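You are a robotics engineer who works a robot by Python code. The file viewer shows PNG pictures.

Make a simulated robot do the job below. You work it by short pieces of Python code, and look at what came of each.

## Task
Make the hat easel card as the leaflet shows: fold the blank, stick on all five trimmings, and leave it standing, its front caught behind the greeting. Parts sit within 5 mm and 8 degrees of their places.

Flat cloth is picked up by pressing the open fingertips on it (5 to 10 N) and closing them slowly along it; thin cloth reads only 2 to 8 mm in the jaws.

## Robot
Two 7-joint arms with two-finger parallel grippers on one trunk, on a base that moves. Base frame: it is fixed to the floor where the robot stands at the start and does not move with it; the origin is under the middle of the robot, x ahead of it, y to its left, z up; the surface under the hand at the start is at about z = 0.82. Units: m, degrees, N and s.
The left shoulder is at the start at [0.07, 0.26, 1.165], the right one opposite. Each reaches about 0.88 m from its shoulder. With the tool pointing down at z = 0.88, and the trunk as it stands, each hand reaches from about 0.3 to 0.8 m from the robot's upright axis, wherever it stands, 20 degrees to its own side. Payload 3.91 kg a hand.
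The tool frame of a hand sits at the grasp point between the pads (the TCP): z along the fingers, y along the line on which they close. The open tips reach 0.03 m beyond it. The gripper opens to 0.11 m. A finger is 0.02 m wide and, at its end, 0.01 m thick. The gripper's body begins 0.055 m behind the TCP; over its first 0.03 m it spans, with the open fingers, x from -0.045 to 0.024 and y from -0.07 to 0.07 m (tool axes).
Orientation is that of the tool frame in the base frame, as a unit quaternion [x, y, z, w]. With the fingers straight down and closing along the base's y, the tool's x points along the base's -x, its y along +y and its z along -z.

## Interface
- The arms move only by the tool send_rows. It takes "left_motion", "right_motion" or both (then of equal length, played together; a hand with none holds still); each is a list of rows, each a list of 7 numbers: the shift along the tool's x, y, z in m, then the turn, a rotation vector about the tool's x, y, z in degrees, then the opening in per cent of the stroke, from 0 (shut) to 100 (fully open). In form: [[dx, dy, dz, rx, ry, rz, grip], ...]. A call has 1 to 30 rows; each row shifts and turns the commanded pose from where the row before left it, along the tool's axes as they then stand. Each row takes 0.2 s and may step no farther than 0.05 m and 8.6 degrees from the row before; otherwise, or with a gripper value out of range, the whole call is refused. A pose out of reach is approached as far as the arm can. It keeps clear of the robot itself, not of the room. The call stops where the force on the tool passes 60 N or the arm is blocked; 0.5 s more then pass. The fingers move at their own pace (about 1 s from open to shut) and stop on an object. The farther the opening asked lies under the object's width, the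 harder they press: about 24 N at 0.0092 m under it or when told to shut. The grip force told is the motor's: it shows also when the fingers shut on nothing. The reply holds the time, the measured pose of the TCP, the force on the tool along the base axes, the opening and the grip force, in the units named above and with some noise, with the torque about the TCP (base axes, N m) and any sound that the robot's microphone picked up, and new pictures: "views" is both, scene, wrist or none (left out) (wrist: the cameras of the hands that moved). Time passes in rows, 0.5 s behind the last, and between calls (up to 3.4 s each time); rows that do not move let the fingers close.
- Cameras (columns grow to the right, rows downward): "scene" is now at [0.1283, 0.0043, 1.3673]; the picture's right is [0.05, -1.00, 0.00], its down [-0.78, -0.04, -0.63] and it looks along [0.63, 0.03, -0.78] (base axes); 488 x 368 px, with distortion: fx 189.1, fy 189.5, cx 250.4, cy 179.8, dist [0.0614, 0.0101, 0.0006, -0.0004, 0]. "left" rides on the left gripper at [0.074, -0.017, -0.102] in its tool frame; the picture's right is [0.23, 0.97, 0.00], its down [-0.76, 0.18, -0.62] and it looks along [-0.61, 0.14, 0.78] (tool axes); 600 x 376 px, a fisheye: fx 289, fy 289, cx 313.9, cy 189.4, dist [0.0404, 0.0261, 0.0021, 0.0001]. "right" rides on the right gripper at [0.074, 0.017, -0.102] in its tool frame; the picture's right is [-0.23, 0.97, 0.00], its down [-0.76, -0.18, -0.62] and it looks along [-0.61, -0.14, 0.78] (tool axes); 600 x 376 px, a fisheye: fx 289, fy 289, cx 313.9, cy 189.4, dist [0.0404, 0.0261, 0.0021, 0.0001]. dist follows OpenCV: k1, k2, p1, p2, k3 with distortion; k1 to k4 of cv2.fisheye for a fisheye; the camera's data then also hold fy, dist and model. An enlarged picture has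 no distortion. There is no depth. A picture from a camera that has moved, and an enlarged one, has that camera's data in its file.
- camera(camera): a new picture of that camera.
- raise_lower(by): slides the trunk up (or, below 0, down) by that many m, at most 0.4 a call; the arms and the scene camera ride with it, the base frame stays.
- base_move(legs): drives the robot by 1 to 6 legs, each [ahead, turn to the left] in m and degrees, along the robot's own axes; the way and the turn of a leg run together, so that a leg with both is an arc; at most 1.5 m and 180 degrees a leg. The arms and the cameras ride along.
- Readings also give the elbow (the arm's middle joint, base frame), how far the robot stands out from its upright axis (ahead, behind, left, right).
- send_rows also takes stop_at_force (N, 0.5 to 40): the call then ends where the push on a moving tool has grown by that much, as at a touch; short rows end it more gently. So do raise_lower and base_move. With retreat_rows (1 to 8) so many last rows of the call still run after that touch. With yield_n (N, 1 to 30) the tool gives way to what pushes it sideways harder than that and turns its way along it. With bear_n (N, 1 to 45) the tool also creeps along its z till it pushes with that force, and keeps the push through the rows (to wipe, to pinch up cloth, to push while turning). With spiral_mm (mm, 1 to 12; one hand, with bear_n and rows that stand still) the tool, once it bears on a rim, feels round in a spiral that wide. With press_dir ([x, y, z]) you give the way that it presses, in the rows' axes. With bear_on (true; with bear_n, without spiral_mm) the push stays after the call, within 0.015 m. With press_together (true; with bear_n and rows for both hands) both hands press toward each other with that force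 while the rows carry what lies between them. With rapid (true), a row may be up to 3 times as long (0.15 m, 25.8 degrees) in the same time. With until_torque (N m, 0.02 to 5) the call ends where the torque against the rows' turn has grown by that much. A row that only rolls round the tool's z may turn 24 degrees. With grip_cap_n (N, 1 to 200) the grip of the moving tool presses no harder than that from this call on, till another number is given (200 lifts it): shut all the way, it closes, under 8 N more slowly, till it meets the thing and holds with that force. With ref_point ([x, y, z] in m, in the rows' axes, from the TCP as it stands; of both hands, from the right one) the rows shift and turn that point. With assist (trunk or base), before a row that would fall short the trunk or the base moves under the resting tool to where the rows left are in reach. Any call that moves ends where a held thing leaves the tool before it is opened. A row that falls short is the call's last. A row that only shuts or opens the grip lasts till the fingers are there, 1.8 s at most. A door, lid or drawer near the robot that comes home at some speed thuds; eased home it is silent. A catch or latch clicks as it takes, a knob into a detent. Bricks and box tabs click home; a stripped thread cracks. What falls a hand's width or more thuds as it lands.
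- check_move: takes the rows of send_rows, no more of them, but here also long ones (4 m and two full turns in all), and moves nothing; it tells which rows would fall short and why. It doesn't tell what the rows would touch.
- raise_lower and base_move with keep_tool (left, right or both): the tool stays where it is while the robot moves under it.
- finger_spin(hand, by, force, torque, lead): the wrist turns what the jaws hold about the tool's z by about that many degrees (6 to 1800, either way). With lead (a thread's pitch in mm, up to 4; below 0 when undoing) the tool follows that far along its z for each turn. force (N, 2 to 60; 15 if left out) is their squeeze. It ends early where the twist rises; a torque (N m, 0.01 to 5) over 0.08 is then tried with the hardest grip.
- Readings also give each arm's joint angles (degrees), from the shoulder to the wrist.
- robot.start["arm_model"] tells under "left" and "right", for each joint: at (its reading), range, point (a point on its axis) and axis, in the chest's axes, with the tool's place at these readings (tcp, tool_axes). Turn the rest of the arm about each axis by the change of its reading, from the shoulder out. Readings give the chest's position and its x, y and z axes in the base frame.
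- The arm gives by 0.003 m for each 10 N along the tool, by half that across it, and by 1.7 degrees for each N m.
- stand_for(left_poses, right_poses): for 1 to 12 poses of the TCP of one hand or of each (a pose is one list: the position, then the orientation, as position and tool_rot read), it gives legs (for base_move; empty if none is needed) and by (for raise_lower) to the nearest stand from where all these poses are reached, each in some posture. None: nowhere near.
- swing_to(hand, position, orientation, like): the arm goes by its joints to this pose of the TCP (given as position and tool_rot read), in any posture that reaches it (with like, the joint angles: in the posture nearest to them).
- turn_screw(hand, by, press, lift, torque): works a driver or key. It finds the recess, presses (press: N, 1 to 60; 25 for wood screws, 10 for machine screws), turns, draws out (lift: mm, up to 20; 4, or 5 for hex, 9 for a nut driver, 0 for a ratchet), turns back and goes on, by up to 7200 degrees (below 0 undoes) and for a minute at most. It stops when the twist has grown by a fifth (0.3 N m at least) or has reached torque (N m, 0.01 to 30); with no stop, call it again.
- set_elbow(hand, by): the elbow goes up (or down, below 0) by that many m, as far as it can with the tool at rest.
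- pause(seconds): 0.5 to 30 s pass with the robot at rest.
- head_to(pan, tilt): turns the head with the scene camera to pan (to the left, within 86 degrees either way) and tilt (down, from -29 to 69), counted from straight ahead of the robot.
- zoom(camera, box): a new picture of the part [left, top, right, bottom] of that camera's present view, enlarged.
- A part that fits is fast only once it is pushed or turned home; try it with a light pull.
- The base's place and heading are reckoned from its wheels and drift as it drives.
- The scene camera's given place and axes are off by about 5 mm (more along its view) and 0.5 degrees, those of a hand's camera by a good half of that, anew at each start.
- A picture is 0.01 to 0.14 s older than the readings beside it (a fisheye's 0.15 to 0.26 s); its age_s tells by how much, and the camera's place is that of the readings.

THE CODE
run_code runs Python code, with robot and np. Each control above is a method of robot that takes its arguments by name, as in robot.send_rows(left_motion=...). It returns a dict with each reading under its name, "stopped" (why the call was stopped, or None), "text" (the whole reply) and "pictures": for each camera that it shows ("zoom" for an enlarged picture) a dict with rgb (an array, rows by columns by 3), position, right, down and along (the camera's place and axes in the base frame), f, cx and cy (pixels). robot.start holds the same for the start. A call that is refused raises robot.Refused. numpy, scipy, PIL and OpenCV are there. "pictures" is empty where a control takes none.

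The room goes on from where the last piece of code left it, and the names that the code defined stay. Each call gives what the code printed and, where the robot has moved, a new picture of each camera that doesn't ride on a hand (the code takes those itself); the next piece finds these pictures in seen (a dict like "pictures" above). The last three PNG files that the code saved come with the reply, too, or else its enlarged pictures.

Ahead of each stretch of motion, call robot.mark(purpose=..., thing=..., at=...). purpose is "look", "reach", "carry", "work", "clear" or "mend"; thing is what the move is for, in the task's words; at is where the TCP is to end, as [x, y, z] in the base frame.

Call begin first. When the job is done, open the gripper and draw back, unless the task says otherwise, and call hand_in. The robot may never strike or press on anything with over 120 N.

Request:
begin()

```text
The code runs in /workdir/runs/start0.
t: 0.0
left_position: [0.4956, 0.3362, 1.123]
left_tool_rot: [-0.001, 1.0, 0.0, 0.0]
left_force: [0.3, -0.1, 0.2]
left_torque: [-0.04, 0.02, 0.04]
left_finger_gap: 0.1099
left_gripper_force: 0.2
left_joint angles: [137.1, 38.8, -121.9, 102.2, -83.6, 34.3, 145.0]
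left_elbow: [0.2939, 0.4775, 1.3837]
right_position: [0.3749, -0.0955, 1.1355]
right_tool_rot: [0.0, 1.0, -0.001, 0.0]
right_force: [0.3, 0.3, -0.6]
right_torque: [0.0, -0.02, 0.04]
right_finger_gap: 0.11
right_gripper_force: 0.0
right_joint angles: [126.5, 17.0, -84.3, 121.9, -83.6, 38.0, -161.1]
right_elbow: [0.3655, -0.3435, 1.3905]
trunk travel left (down, up): [-0.675, 0.265]
robot x, y, heading: [0.0016, 0.0011, 0.2]
stands out: [0.548, 0.284, 0.558, 0.406]
chest position: [-0.0003, -0.001, 1.1636]
chest axes: [[1.0, 0.0, -0.0002], [0.0, 1.0, -0.0001], [0.0002, 0.0001, 1.0]]
head pan, tilt: [3.1, 51.1]
at 0 s; pictures: scene
```

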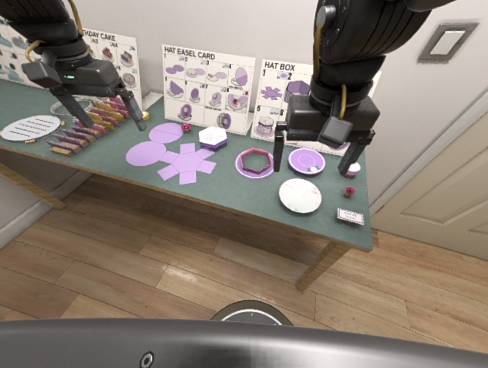

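```python
from PIL import Image
import cv2
print(robot.start.keys())
print(robot.start['text'])
r=robot.zoom(camera='scene', box=[155,40,260,140])
z=r['pictures']['zoom']
print({k:v for k,v in z.items() if k!='rgb'}, z['rgb'].shape)
r=robot.zoom(camera='scene', box=[115,110,245,200])
r=robot.zoom(camera='scene', box=[230,130,375,240])
```

```text
dict_keys(['stopped', 'text', 't', 'left_position', 'left_tool_rot', 'left_force', 'left_torque', 'left_finger_gap', 'left_gripper_force', 'left_joint angles', 'left_elbow', 'right_position', 'right_tool_rot', 'right_force', 'right_torque', 'right_finger_gap', 'right_gripper_force', 'right_joint angles', 'right_elbow', 'trunk travel left (down, up)', 'robot x, y, heading', 'stands out', 'chest position', 'chest axes', 'head pan, tilt', 'pictures', 'arm_model'])
t: 0.0
left_position: [0.4956, 0.3362, 1.123]
left_tool_rot: [-0.001, 1.0, 0.0, 0.0]
left_force: [0.3, -0.1, 0.2]
left_torque: [-0.04, 0.02, 0.04]
left_finger_gap: 0.1099
left_gripper_force: 0.2
left_joint angles: [137.1, 38.8, -121.9, 102.2, -83.6, 34.3, 145.0]
left_elbow: [0.2939, 0.4775, 1.3837]
right_position: [0.3749, -0.0955, 1.1355]
right_tool_rot: [0.0, 1.0, -0.001, 0.0]
right_force: [0.3, 0.3, -0.6]
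right_torque: [0.0, -0.02, 0.04]
right_finger_gap: 0.11
right_gripper_force: 0.0
right_joint angles: [126.5, 17.0, -84.3, 121.9, -83.6, 38.0, -161.1]
right_elbow: [0.3655, -0.3435, 1.3905]
trunk travel left (down, up): [-0.675, 0.265]
robot x, y, heading: [0.0016, 0.0011, 0.2]
stands out: [0.548, 0.284, 0.558, 0.406]
chest position: [-0.0003, -0.001, 1.1636]
chest axes: [[1.0, 0.0, -0.0002], [0.0, 1.0, -0.0001], [0.0002, 0.0001, 1.0]]
head pan, tilt: [3.1, 51.1]
{'position': array([0.1283, 0.0043, 1.3673]), 'right': array([ 5.330e-02, -9.986e-01,  1.000e-04]), 'down': array([-0.7773, -0.0416, -0.6278]), 'along': array([ 0.6269,  0.0334, -0.7784]), 'f': 733.4, 'cx': 406.8, 'cy': 523.5, 'age_s': 0.033} (372, 488, 3)
at 0 s; pictures: 002_zoom.png, 003_zoom.png, 004_zoom.png
```

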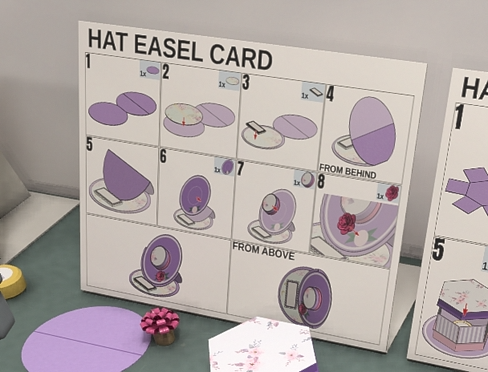

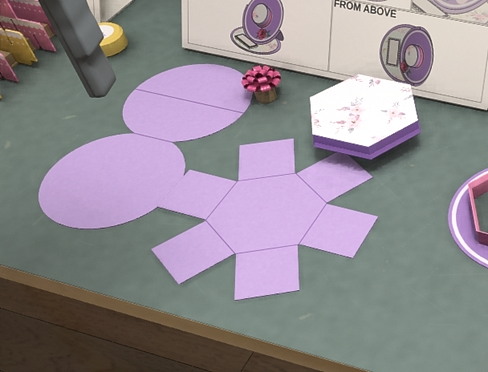

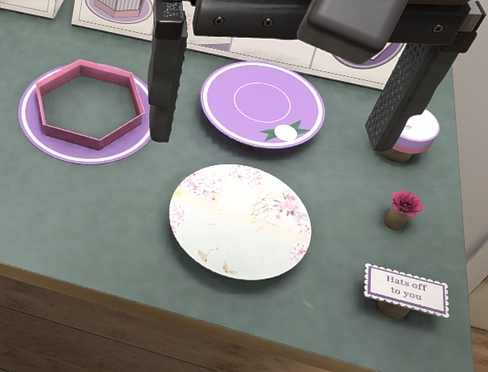

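```python
def zoom(cam, box, name=None, scale=2):
    r=robot.zoom(camera=cam, box=box)
    z=r['pictures']['zoom']
    if name:
        im=Image.fromarray(z['rgb'])
        im=im.resize((im.width*scale,im.height*scale),Image.LANCZOS)
        im.save(name)
    return z
z1=zoom('scene',[162,50,212,90],'a.png')
z2=zoom('scene',[205,55,255,95],'b.png')
z3=zoom('scene',[162,76,212,116],'c.png')
```

```text
at 0 s; pictures: a.png, b.png, c.png
```

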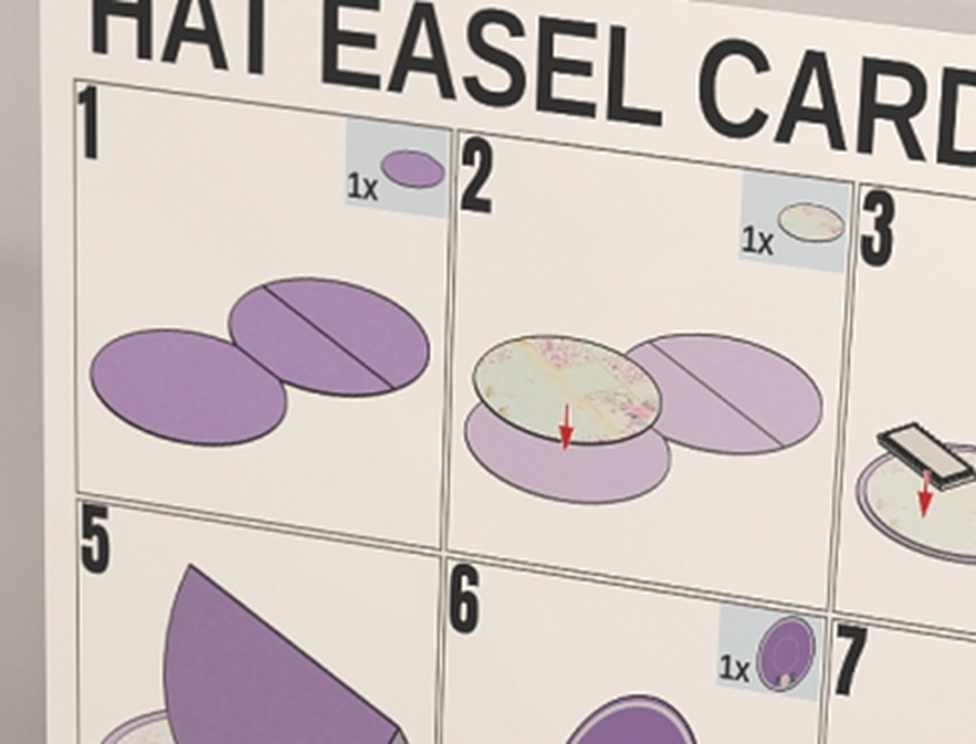

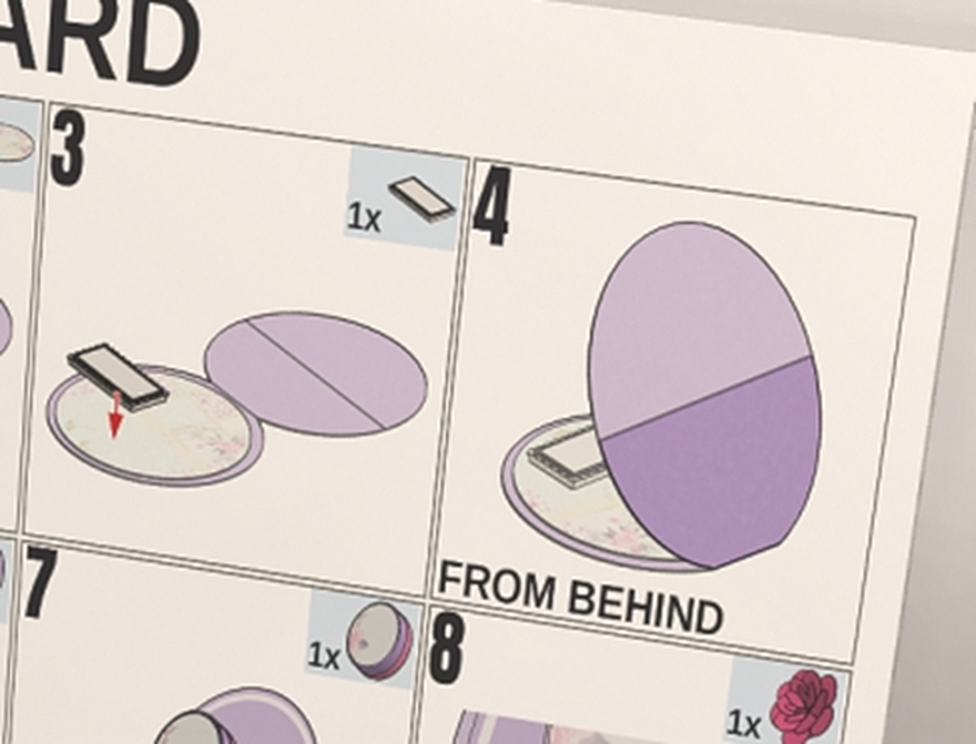

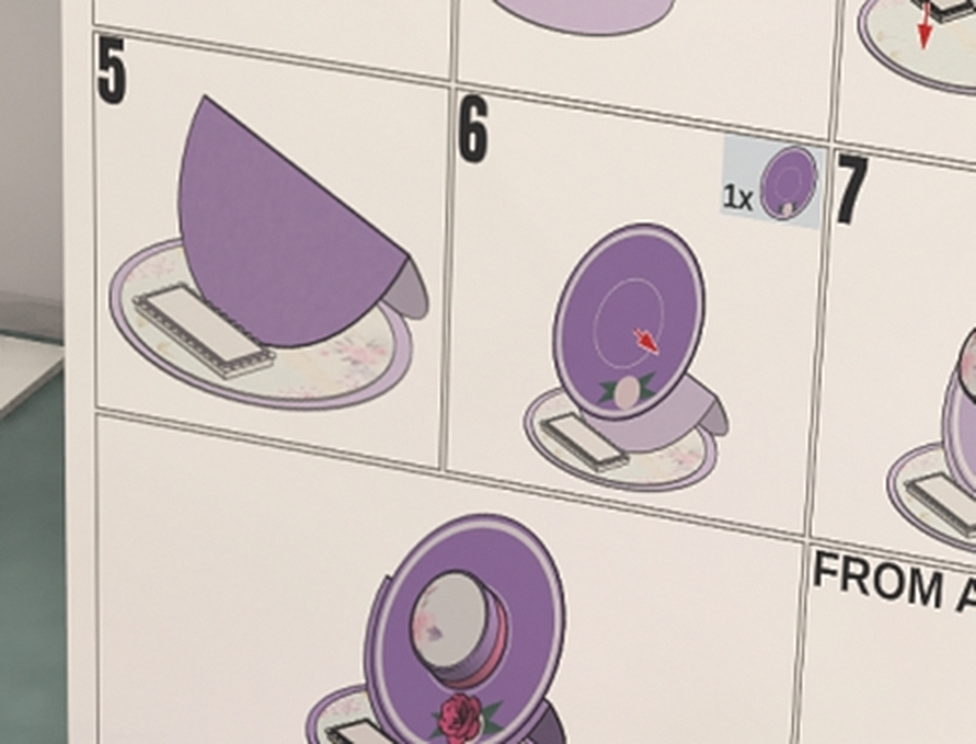

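```python
z1=zoom('scene',[203,80,253,120],'a.png')
z2=zoom('scene',[165,98,215,135],'b.png')
z3=zoom('scene',[205,100,255,138],'c.png')
```

```text
at 0 s; pictures: a.png, b.png, c.png
```

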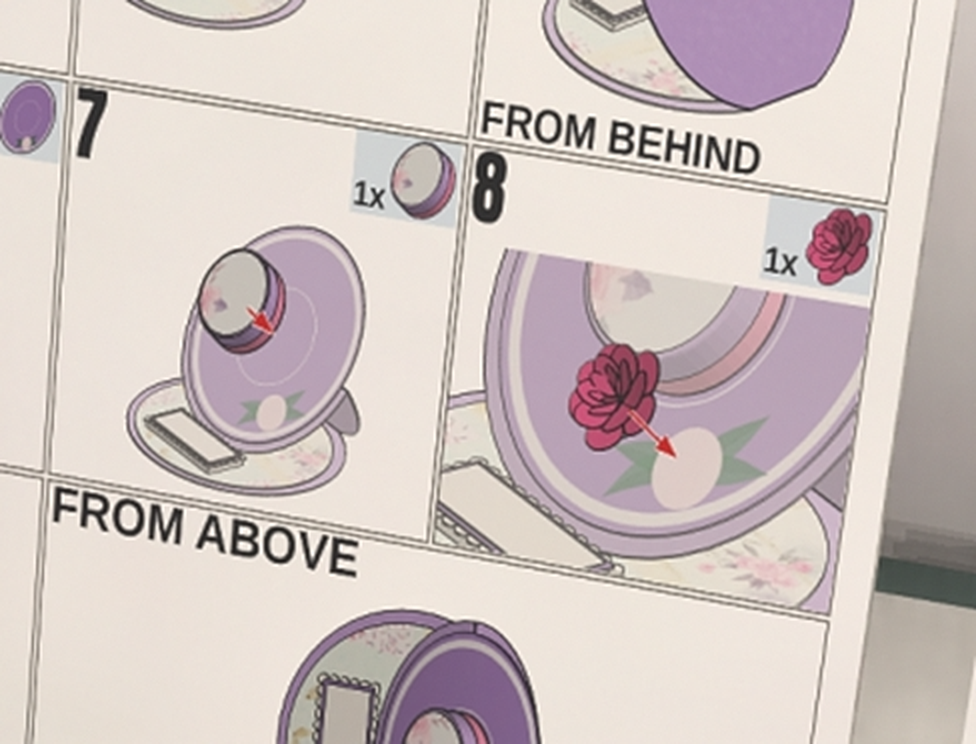

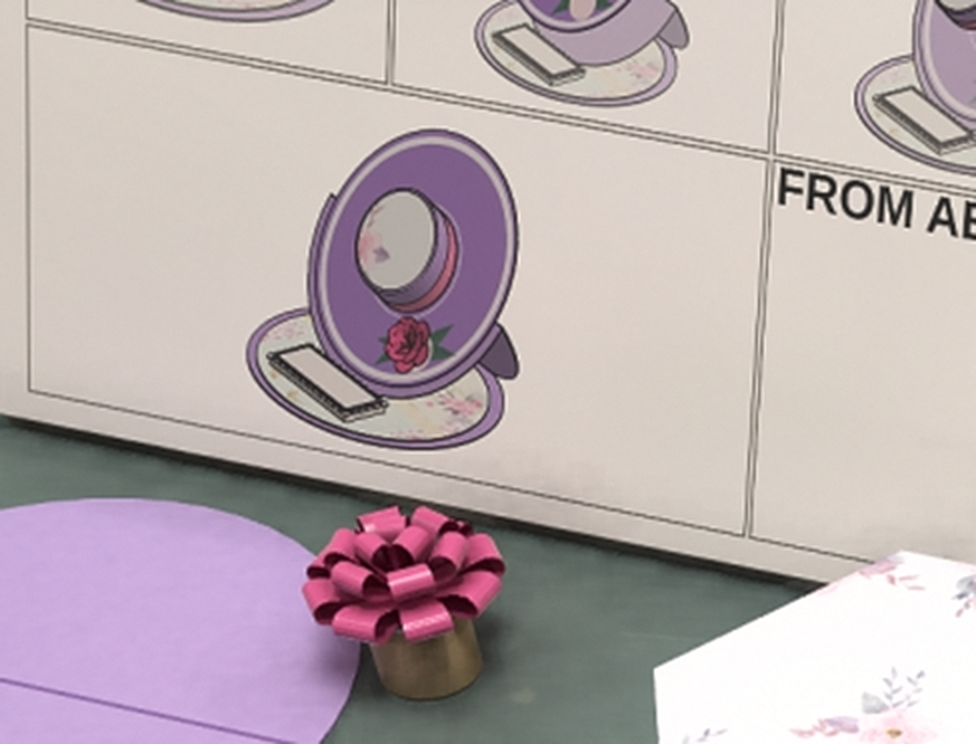

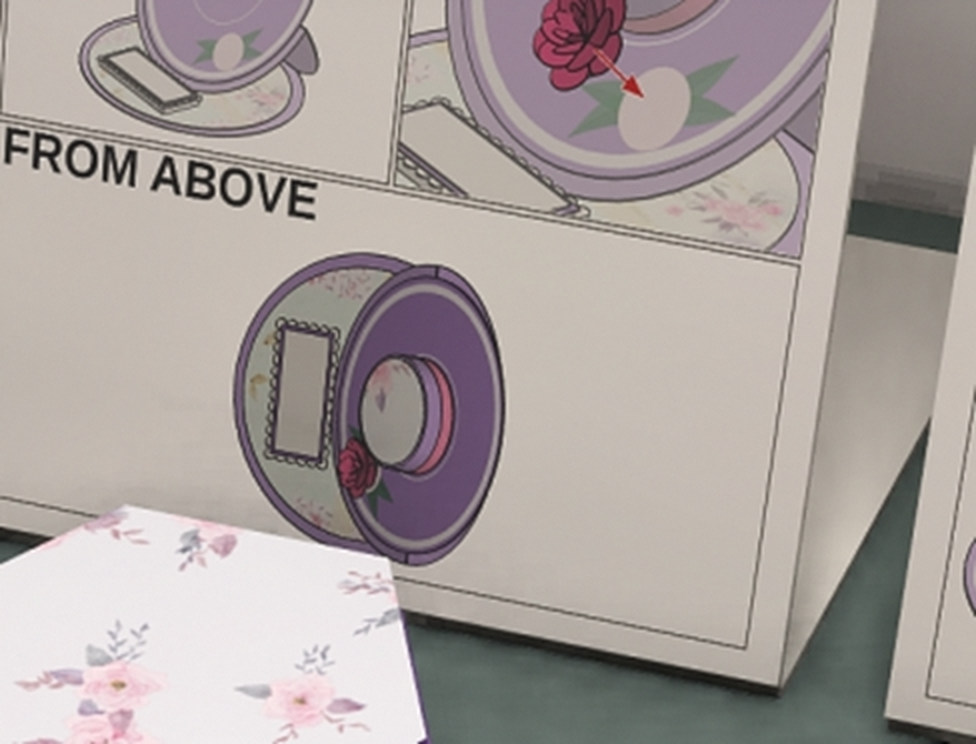

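```python
P0={}
for c in ['left','right','scene']:
    r=robot.camera(camera=c)
    p=r['pictures'][c]; P0[c]=p
    print(c,{k:v for k,v in p.items() if k!='rgb'})
    im=Image.fromarray(p['rgb']); im.resize((im.width*2,im.height*2),Image.LANCZOS).save(c+'.png')
print(robot.start['arm_model'])
```

```text
left {'position': array([0.4226, 0.32  , 1.2268]), 'right': array([-2.283e-01,  9.736e-01, -3.000e-04]), 'down': array([0.7613, 0.1787, 0.6233]), 'along': array([ 0.6068,  0.142 , -0.7821]), 'f': 289.0, 'cx': 313.9, 'cy': 189.4, 'fy': 289.0, 'dist': array([0.0404, 0.0261, 0.0021, 0.0001]), 'model': 'fisheye', 'age_s': 0.189}
right {'position': array([ 0.301 , -0.0762,  1.2385]), 'right': array([ 2.268e-01,  9.739e-01, -7.000e-04]), 'down': array([ 0.7618, -0.177 ,  0.623 ]), 'along': array([ 0.6067, -0.1419, -0.7822]), 'f': 289.0, 'cx': 313.9, 'cy': 189.4, 'fy': 289.0, 'dist': array([0.0404, 0.0261, 0.0021, 0.0001]), 'model': 'fisheye', 'age_s': 0.23}
scene {'position': array([0.1283, 0.0043, 1.3673]), 'right': array([ 5.330e-02, -9.986e-01,  1.000e-04]), 'down': array([-0.7773, -0.0416, -0.6278]), 'along': array([ 0.6269,  0.0334, -0.7784]), 'f': 189.1, 'cx': 250.4, 'cy': 179.8, 'fy': 189.5, 'dist': array([ 0.0614,  0.0101,  0.0006, -0.0004,  0.    ]), 'model': 'radial', 'age_s': 0.033}
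{'left': {'at': [137.08, 38.82, -121.93, 102.16, -83.65, 34.33, 145.01], 'range': [[-66.0, 170.0], [-23.0, 147.0], [-147.0, 147.0], [2.0, 144.0], [-84.0, 84.0], [-115.0, 115.0], [-172.0, 172.0]], 'point': [[0.0698, 0.1877, 0.0001], [0.0698, 0.26, 0.0001], [0.13, 0.3312, 0.0649], [0.2938, 0.4767, 0.217], [0.4589, 0.3107, 0.2133], [0.4947, 0.3358, 0.1493], [0.4947, 0.3358, 0.0943]], 'axis': [[0.0, -1.0, -0.0001], [-0.7325, -0.0001, 0.6808], [-0.5305, -0.6268, -0.5708], [0.396, 0.4121, -0.8206], [-0.6764, -0.4734, -0.5642], [-0.5734, 0.8193, -0.0001], [-0.0002, -0.0001, 1.0]], 'slides': [False, False, False, False, False, False, False], 'tcp': [0.4947, 0.3358, -0.0407], 'tool_axes': [[-1.0, 0.0001, -0.0002], [0.0001, 1.0, 0.0001], [0.0002, 0.0001, -1.0]]}, 'right': {'at': [126.49, 17.0, -84.34, 121.94, -83.65, 38.04, -161.09], 'range': [[-66.0, 170.0], [-23.0, 147.0], [-147.0, 147.0], [2.0, 144.0], [-84.0, 84.0], [-115.0, 115.0], [-172.0, 172.0]], 'point': [[0.0698, -0.1879, 0.0001], [0.0698, -0.2603, 0.0001], [0.1571, -0.2935, 0.0646], [0.3661, -0.3414, 0.2231], [0.3293, -0.1102, 0.2221], [0.3745, -0.0947, 0.1611], [0.3745, -0.0947, 0.1061]], 'axis': [[0.0, -1.0, -0.0001], [0.5949, 0.0001, -0.8038], [0.7687, -0.2925, 0.5688], [-0.6152, -0.0944, 0.7827], [0.745, 0.2552, 0.6163], [-0.3245, 0.9459, 0.0005], [0.0, 0.0005, -1.0]], 'slides': [False, False, False, False, False, False, False], 'tcp': [0.3745, -0.0946, -0.0289], 'tool_axes': [[-1.0, -0.0003, 0.0], [-0.0003, 1.0, 0.0005], [0.0, 0.0005, -1.0]]}}
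at 0 s; pictures: left.png, right.png, scene.png
```

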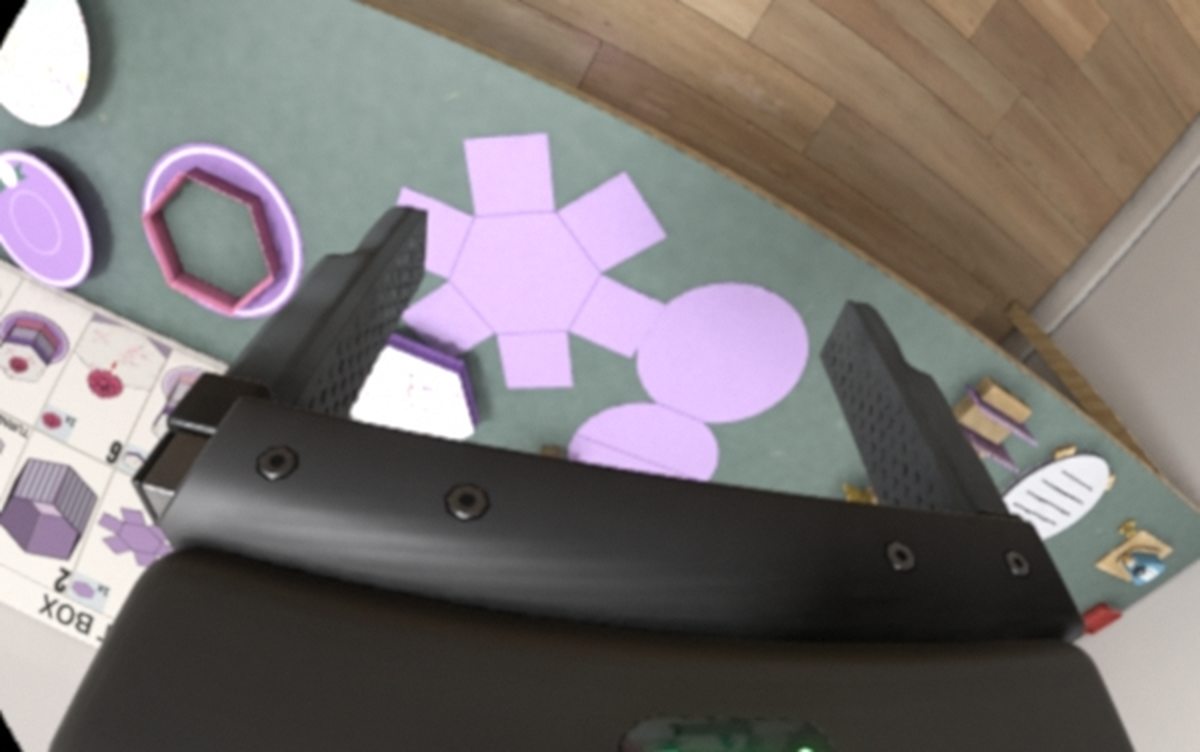

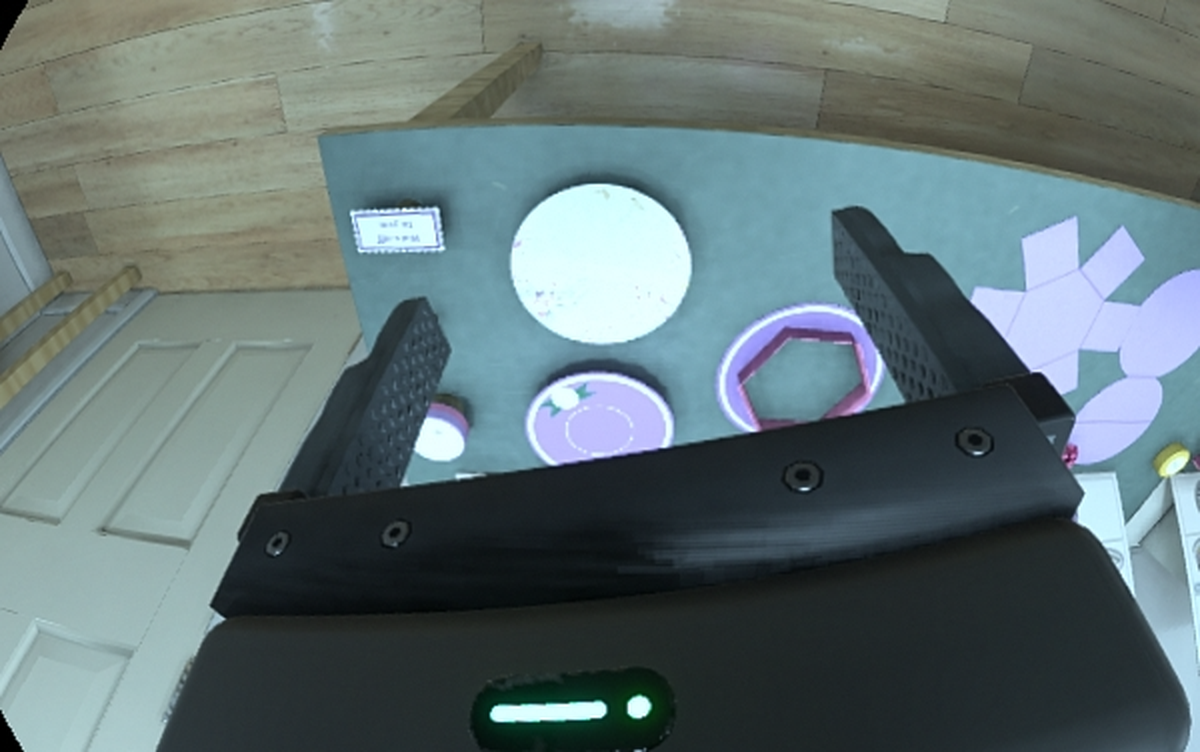

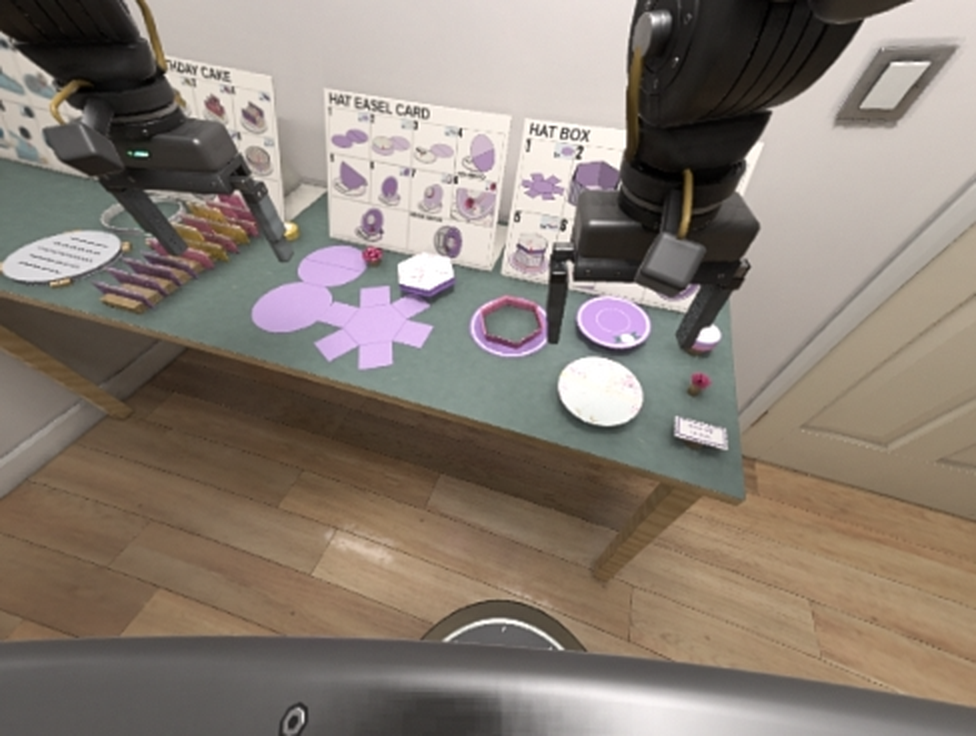

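```python
from scipy.spatial.transform import Rotation as Rot
from scipy.optimize import least_squares
np.set_printoptions(precision=4, suppress=True, linewidth=160)
def camR(p):
    M=np.array([p['right'],p['down'],p['along']],float)
    U,S,Vt=np.linalg.svd(M); return U@Vt
def proj(p,X):
    X=np.asarray(X,float); sh=X.shape[:-1]; X=X.reshape(-1,3)
    c=(X-p['position'])@camR(p).T
    fx=p['f']; fy=p.get('fy',fx); m=p.get('model')
    if m=='fisheye':
        r=np.hypot(c[:,0],c[:,1]); th=np.arctan2(r,c[:,2]); k=p['dist']
        td=th*(1+k[0]*th**2+k[1]*th**4+k[2]*th**6+k[3]*th**8)
        s=td/np.maximum(r,1e-12); x=c[:,0]*s; y=c[:,1]*s
    else:
        zz=np.where(c[:,2]>1e-6,c[:,2],1e-6)
        x=c[:,0]/zz; y=c[:,1]/zz
        if m=='radial':
            k1,k2,p1,p2,k3=p['dist']; r2=x*x+y*y; d=1+k1*r2+k2*r2**2+k3*r2**3
            x,y=x*d+2*p1*x*y+p2*(r2+2*x*x), y*d+p1*(r2+2*y*y)+2*p2*x*y
    return np.stack([fx*x+p['cx'],fy*y+p['cy']],-1).reshape(sh+(2,))
def ray(p,uv):
    uv=np.asarray(uv,float); sh=uv.shape[:-1]; uv=uv.reshape(-1,2)
    fx=p['f']; fy=p.get('fy',fx); m=p.get('model')
    x=(uv[:,0]-p['cx'])/fx; y=(uv[:,1]-p['cy'])/fy
    if m=='fisheye':
        td=np.hypot(x,y); th=td.copy(); k=p['dist']
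        for i in range(30): th=td/(1+k[0]*th**2+k[1]*th**4+k[2]*th**6+k[3]*th**8)*0.5+th*0.5
        s=np.sin(th)/np.maximum(td,1e-12); d=np.stack([x*s,y*s,np.cos(th)],-1)
    else:
        if m=='radial':
            k1,k2,p1,p2,k3=p['dist']; x0,y0=x.copy(),y.copy()
            for i in range(30):
                r2=x*x+y*y; dd=1+k1*r2+k2*r2**2+k3*r2**3
                x,y=(x0-2*p1*x*y-p2*(r2+2*x*x))/dd,(y0-p1*(r2+2*y*y)-2*p2*x*y)/dd
        d=np.stack([x,y,np.ones_like(x)],-1); d/=np.linalg.norm(d,axis=1)[:,None]
    return (d@camR(p)).reshape(sh+(3,))
def onz(p,uv,z):
    d=ray(p,uv); t=(z-p['position'][2])/d[...,2]
    return p['position']+d*t[...,None]
def onplane(p,uv,o,n):
    d=ray(p,uv); t=np.dot(np.asarray(o)-p['position'],n)/(d@np.asarray(n))
    return p['position']+d*np.asarray(t)[...,None]
def tri(obs):
    A=np.zeros((3,3)); b=np.zeros(3)
    for p,uv in obs:
        d=ray(p,uv); M=np.eye(3)-np.outer(d,d); A+=M; b+=M@p['position']
    X=np.linalg.solve(A,b)
    res=[np.linalg.norm(np.cross(X-p['position'],ray(p,uv))) for p,uv in obs]
    return X,np.array(res)
def ortho(p,z,x0,x1,y0,y1,res=0.001,grid=0.05):
    xs=np.arange(x1,x0,-res); ys=np.arange(y1,y0,-res)
    X,Y=np.meshgrid(xs,ys,indexing='ij')
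    uv=proj(p,np.stack([X,Y,np.full_like(X,z)],-1)).astype(np.float32)
    im=cv2.remap(p['rgb'],uv[...,0],uv[...,1],cv2.INTER_CUBIC)
    if grid:
        im=im.copy()
        for gx in np.arange(np.ceil(x0/grid)*grid,x1,grid):
            r=int(round((x1-gx)/res)); ov=im.copy(); cv2.line(ov,(0,r),(im.shape[1],r),(255,255,0),1); im=cv2.addWeighted(ov,.35,im,.65,0); cv2.putText(im,'%.2f'%gx,(2,r-2),0,0.4,(255,255,0),1)
        for gy in np.arange(np.ceil(y0/grid)*grid,y1,grid):
            c=int(round((y1-gy)/res)); ov=im.copy(); cv2.line(ov,(c,0),(c,im.shape[0]),(255,255,0),1); im=cv2.addWeighted(ov,.35,im,.65,0); cv2.putText(im,'%.2f'%gy,(c+2,12),0,0.4,(255,255,0),1)
    return im
def save(im,name,s=1):
    I=Image.fromarray(im)
    if s!=1: I=I.resize((int(I.width*s),int(I.height*s)),Image.LANCZOS)
    I.save(name)
for c in P0:
    save(ortho(P0[c],0.82,0.3,0.95,-0.45,0.7),c+'.png')
```

```text
at 0 s; pictures: left.png, right.png, scene.png
```

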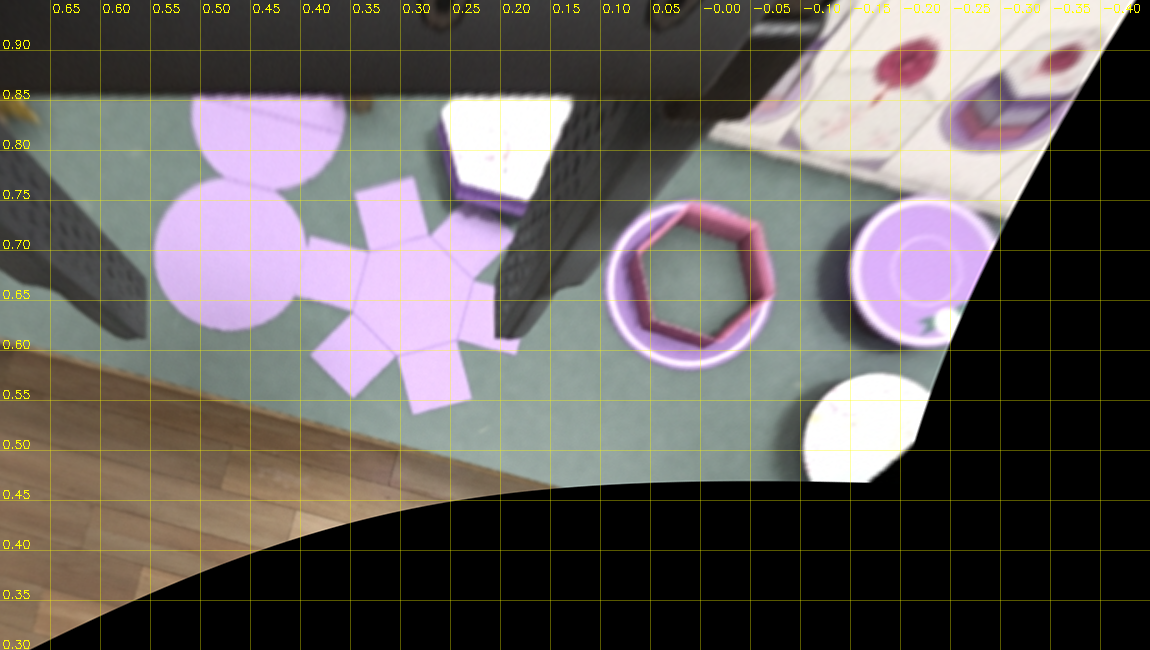

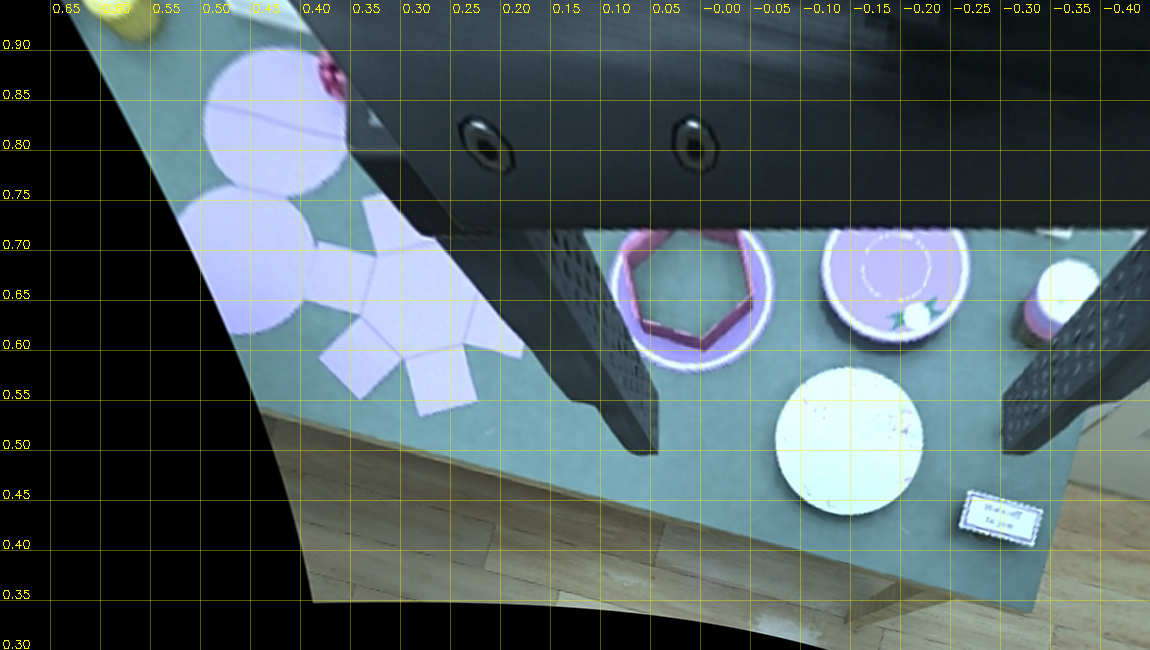

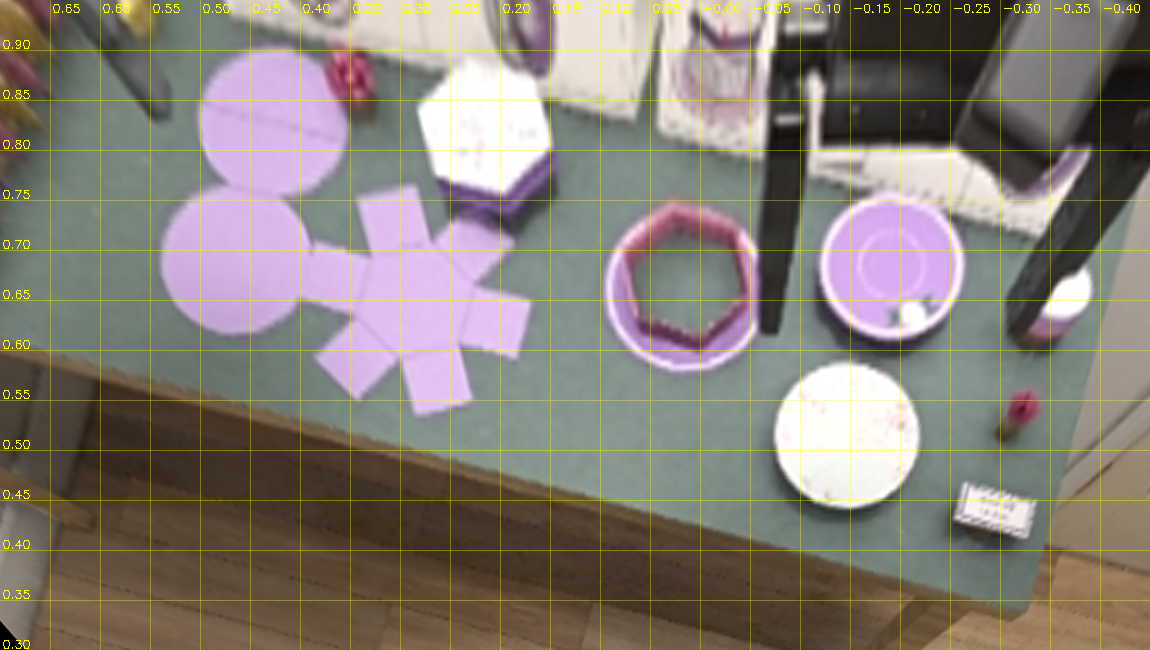

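```python
Zs={}
Zs['blank']=zoom('scene',[120,115,200,175],'a.png')
Zs['ov']=zoom('scene',[145,135,185,165],'b.png')
Zs['blankL']=zoom('left',[270,120,420,240],'c.png')
```

```text
at 0 s; pictures: a.png, b.png, c.png
```

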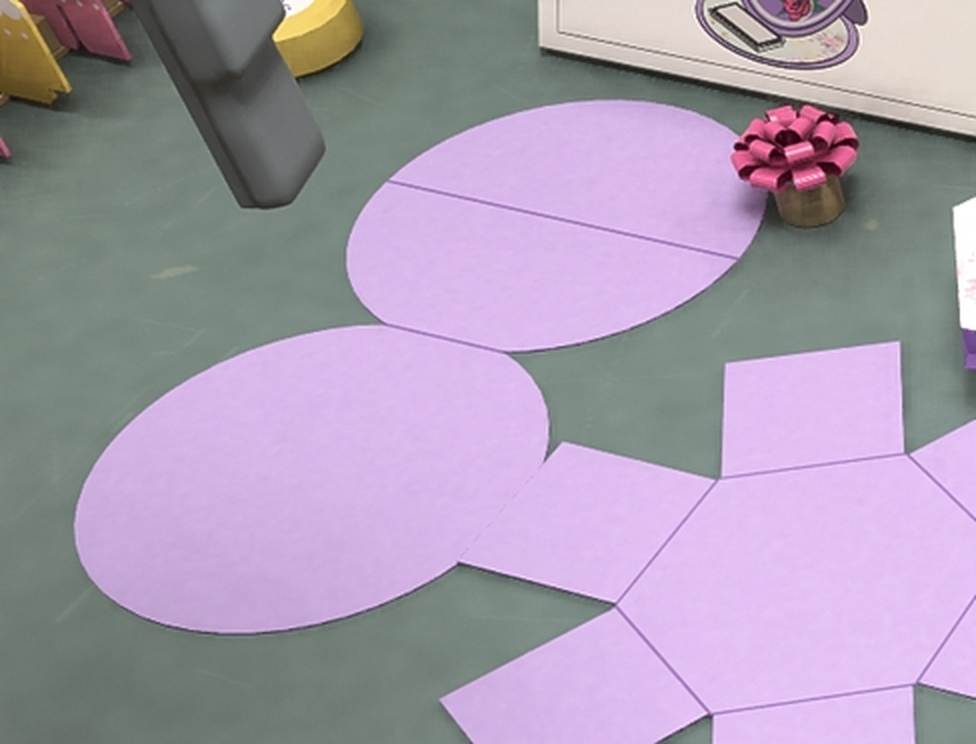

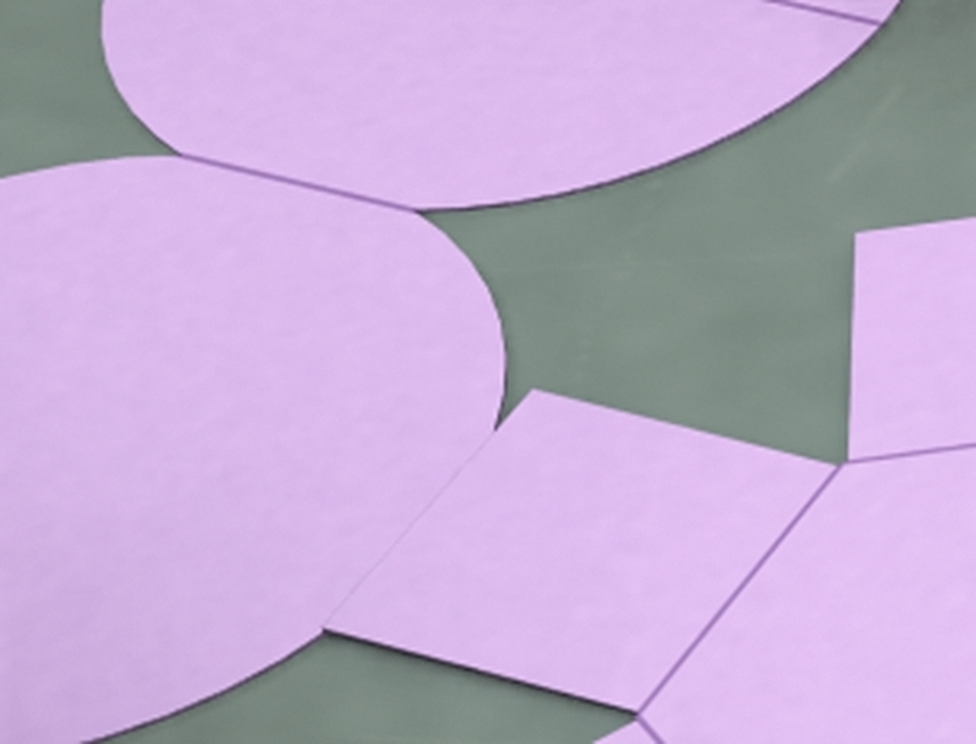

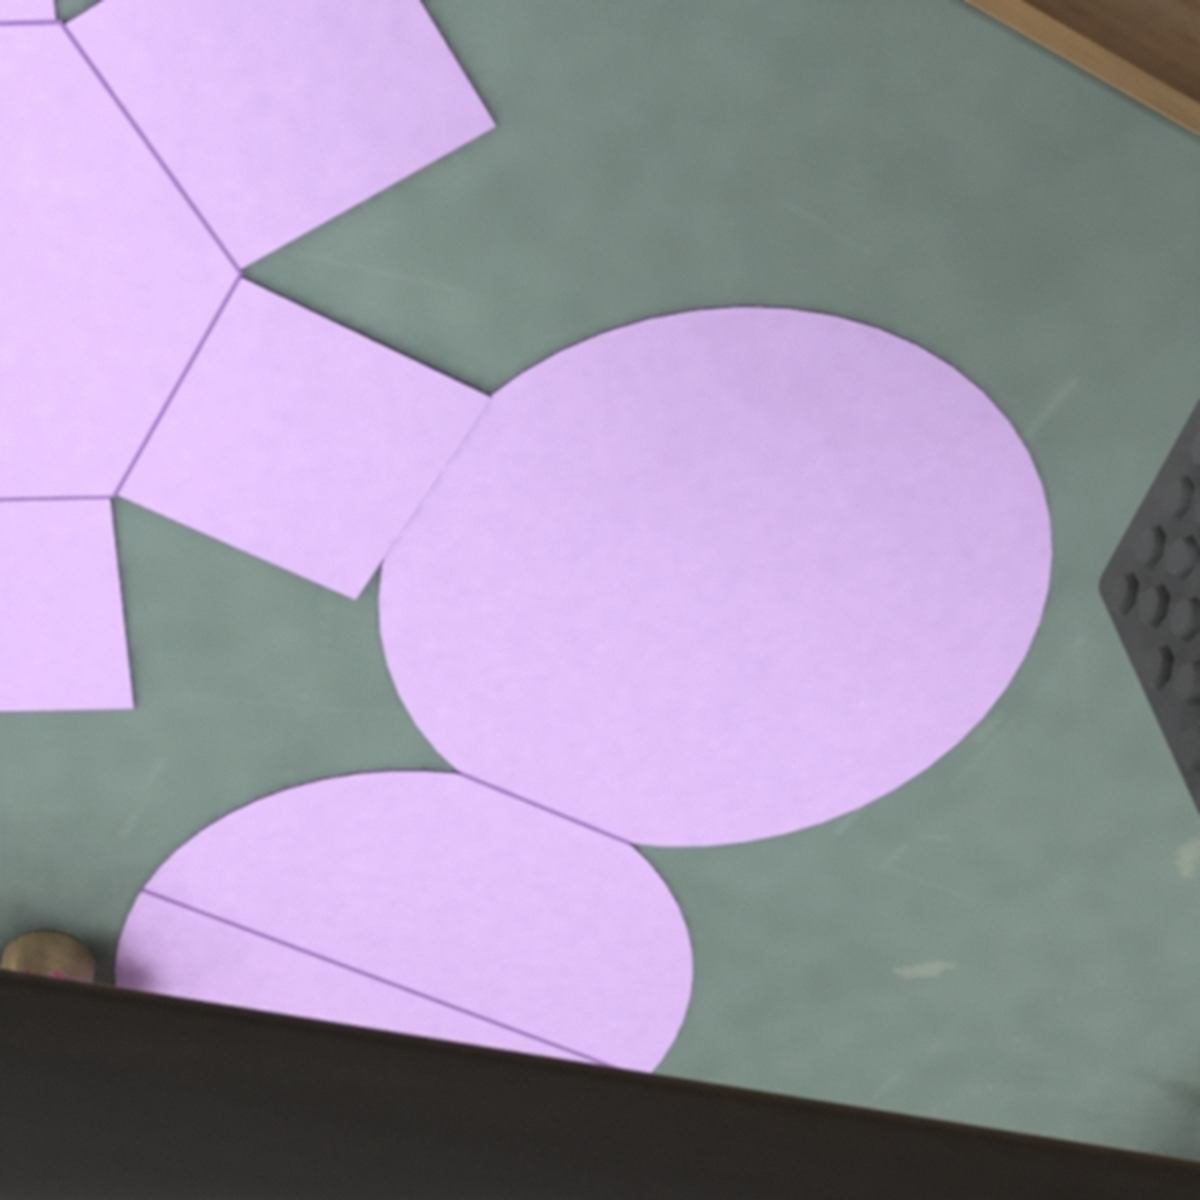

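```python
Zs['liner']=zoom('scene',[270,172,332,220],'a.png')
Zs['brim']=zoom('scene',[280,140,335,182],'b.png')
Zs['greet']=zoom('scene',[322,180,382,230],'c.png')
```

```text
at 0 s; pictures: a.png, b.png, c.png
```

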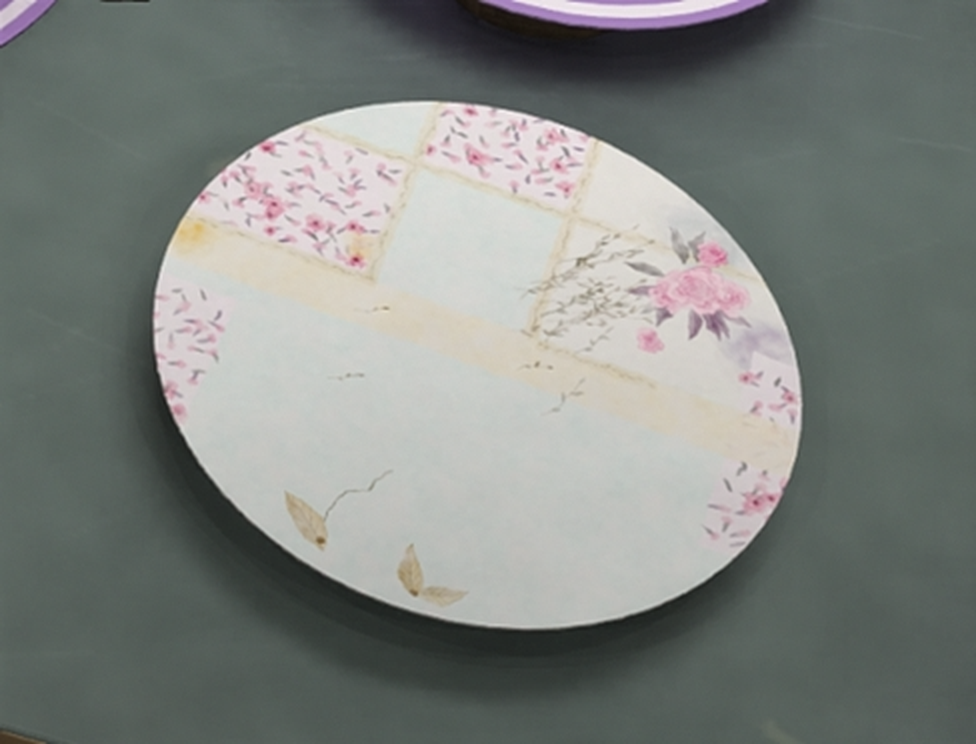

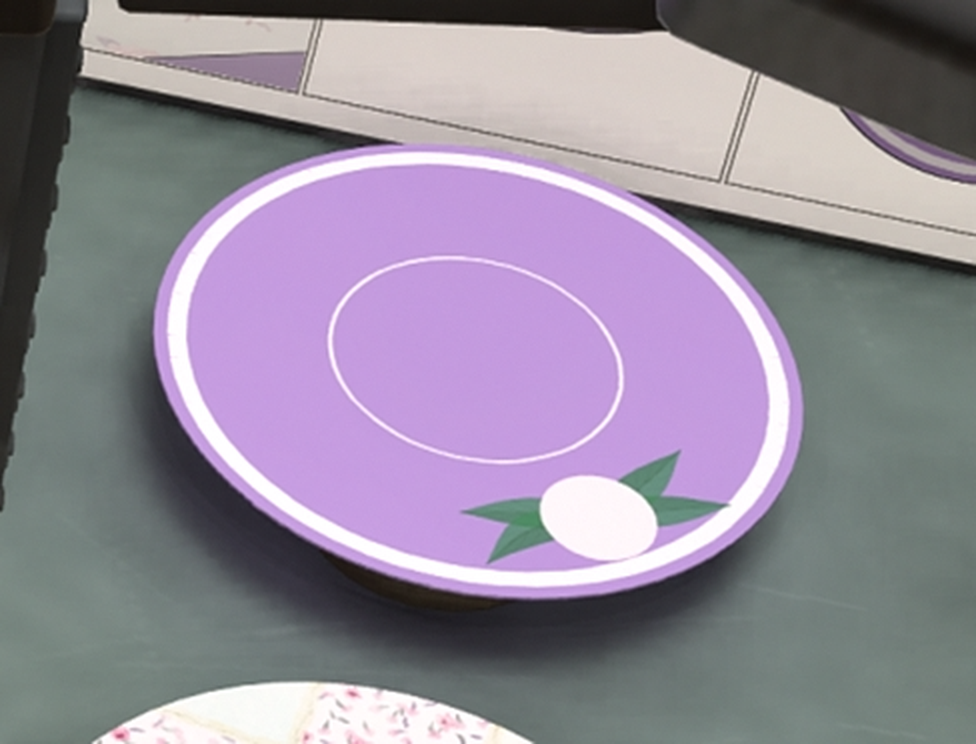

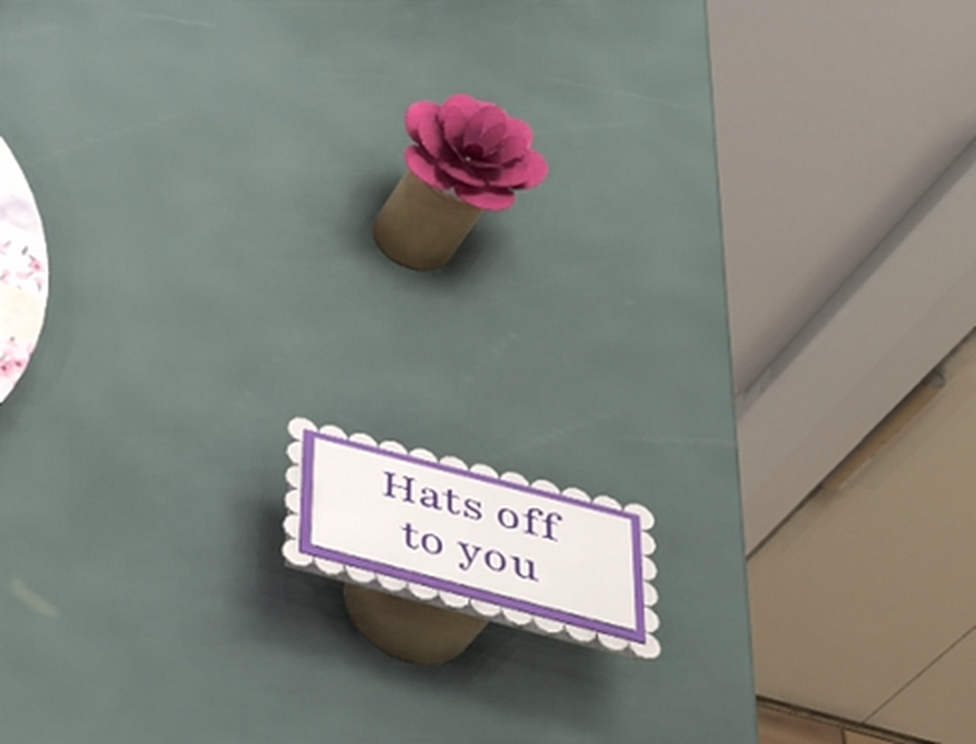

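```python
import time
Zs['leftarea']=zoom('scene',[20,80,200,200],'a.png')
Zs['mid']=zoom('scene',[110,100,290,220])
Zs['rightarea']=zoom('scene',[225,125,385,255])
def orthoF(p,o,e1,e2,a0,a1,b0,b1,res=0.001,grid=0.05):
    # rows: e1 (top = a1), cols: e2 (left = b1)
    xs=np.arange(a1,a0,-res); ys=np.arange(b1,b0,-res)
    X,Y=np.meshgrid(xs,ys,indexing='ij')
    W=np.asarray(o)+X[...,None]*np.asarray(e1)+Y[...,None]*np.asarray(e2)
    uv=proj(p,W).astype(np.float32)
    im=cv2.remap(p['rgb'],uv[...,0],uv[...,1],cv2.INTER_CUBIC)
    if grid:
        im=drawgrid(im,a0,a1,b0,b1,res,grid)
    return im
def drawgrid(im,a0,a1,b0,b1,res,grid):
    im=im.copy(); ov=im.copy()
    for gx in np.arange(np.ceil(a0/grid)*grid,a1,grid):
        r=int(round((a1-gx)/res)); cv2.line(ov,(0,r),(im.shape[1],r),(255,255,0),1)
    for gy in np.arange(np.ceil(b0/grid)*grid,b1,grid):
        c=int(round((b1-gy)/res)); cv2.line(ov,(c,0),(c,im.shape[0]),(255,255,0),1)
    im=cv2.addWeighted(ov,.3,im,.7,0)
    for gx in np.arange(np.ceil(a0/grid)*grid,a1,grid):
        r=int(round((a1-gx)/res)); cv2.putText(im,'%.2f'%gx,(2,r-2),0,0.4,(255,255,0),1)
    for gy in np.arange(np.ceil(b0/grid)*grid,b1,grid):
        c=int(round((b1-gy)/res)); cv2.putText(im,'%.2f'%gy,(c+2,12),0,0.4,(255,255,0),1)
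    return im
ta=np.radians(-14.4); U=np.array([np.cos(ta),np.sin(ta),0]); V=np.array([-np.sin(ta),np.cos(ta),0]); EZ=np.array([0,0,1.])
save(orthoF(Zs['leftarea'],[0,0,0.82],U,V,0.35,0.95,0.35,1.15,res=0.0008),'b.png')
save(orthoF(Zs['rightarea'],[0,0,0.82],U,V,0.35,0.9,-0.3,0.35,res=0.0007),'c.png')
```

```text
at 0 s; pictures: a.png, b.png, c.png
```

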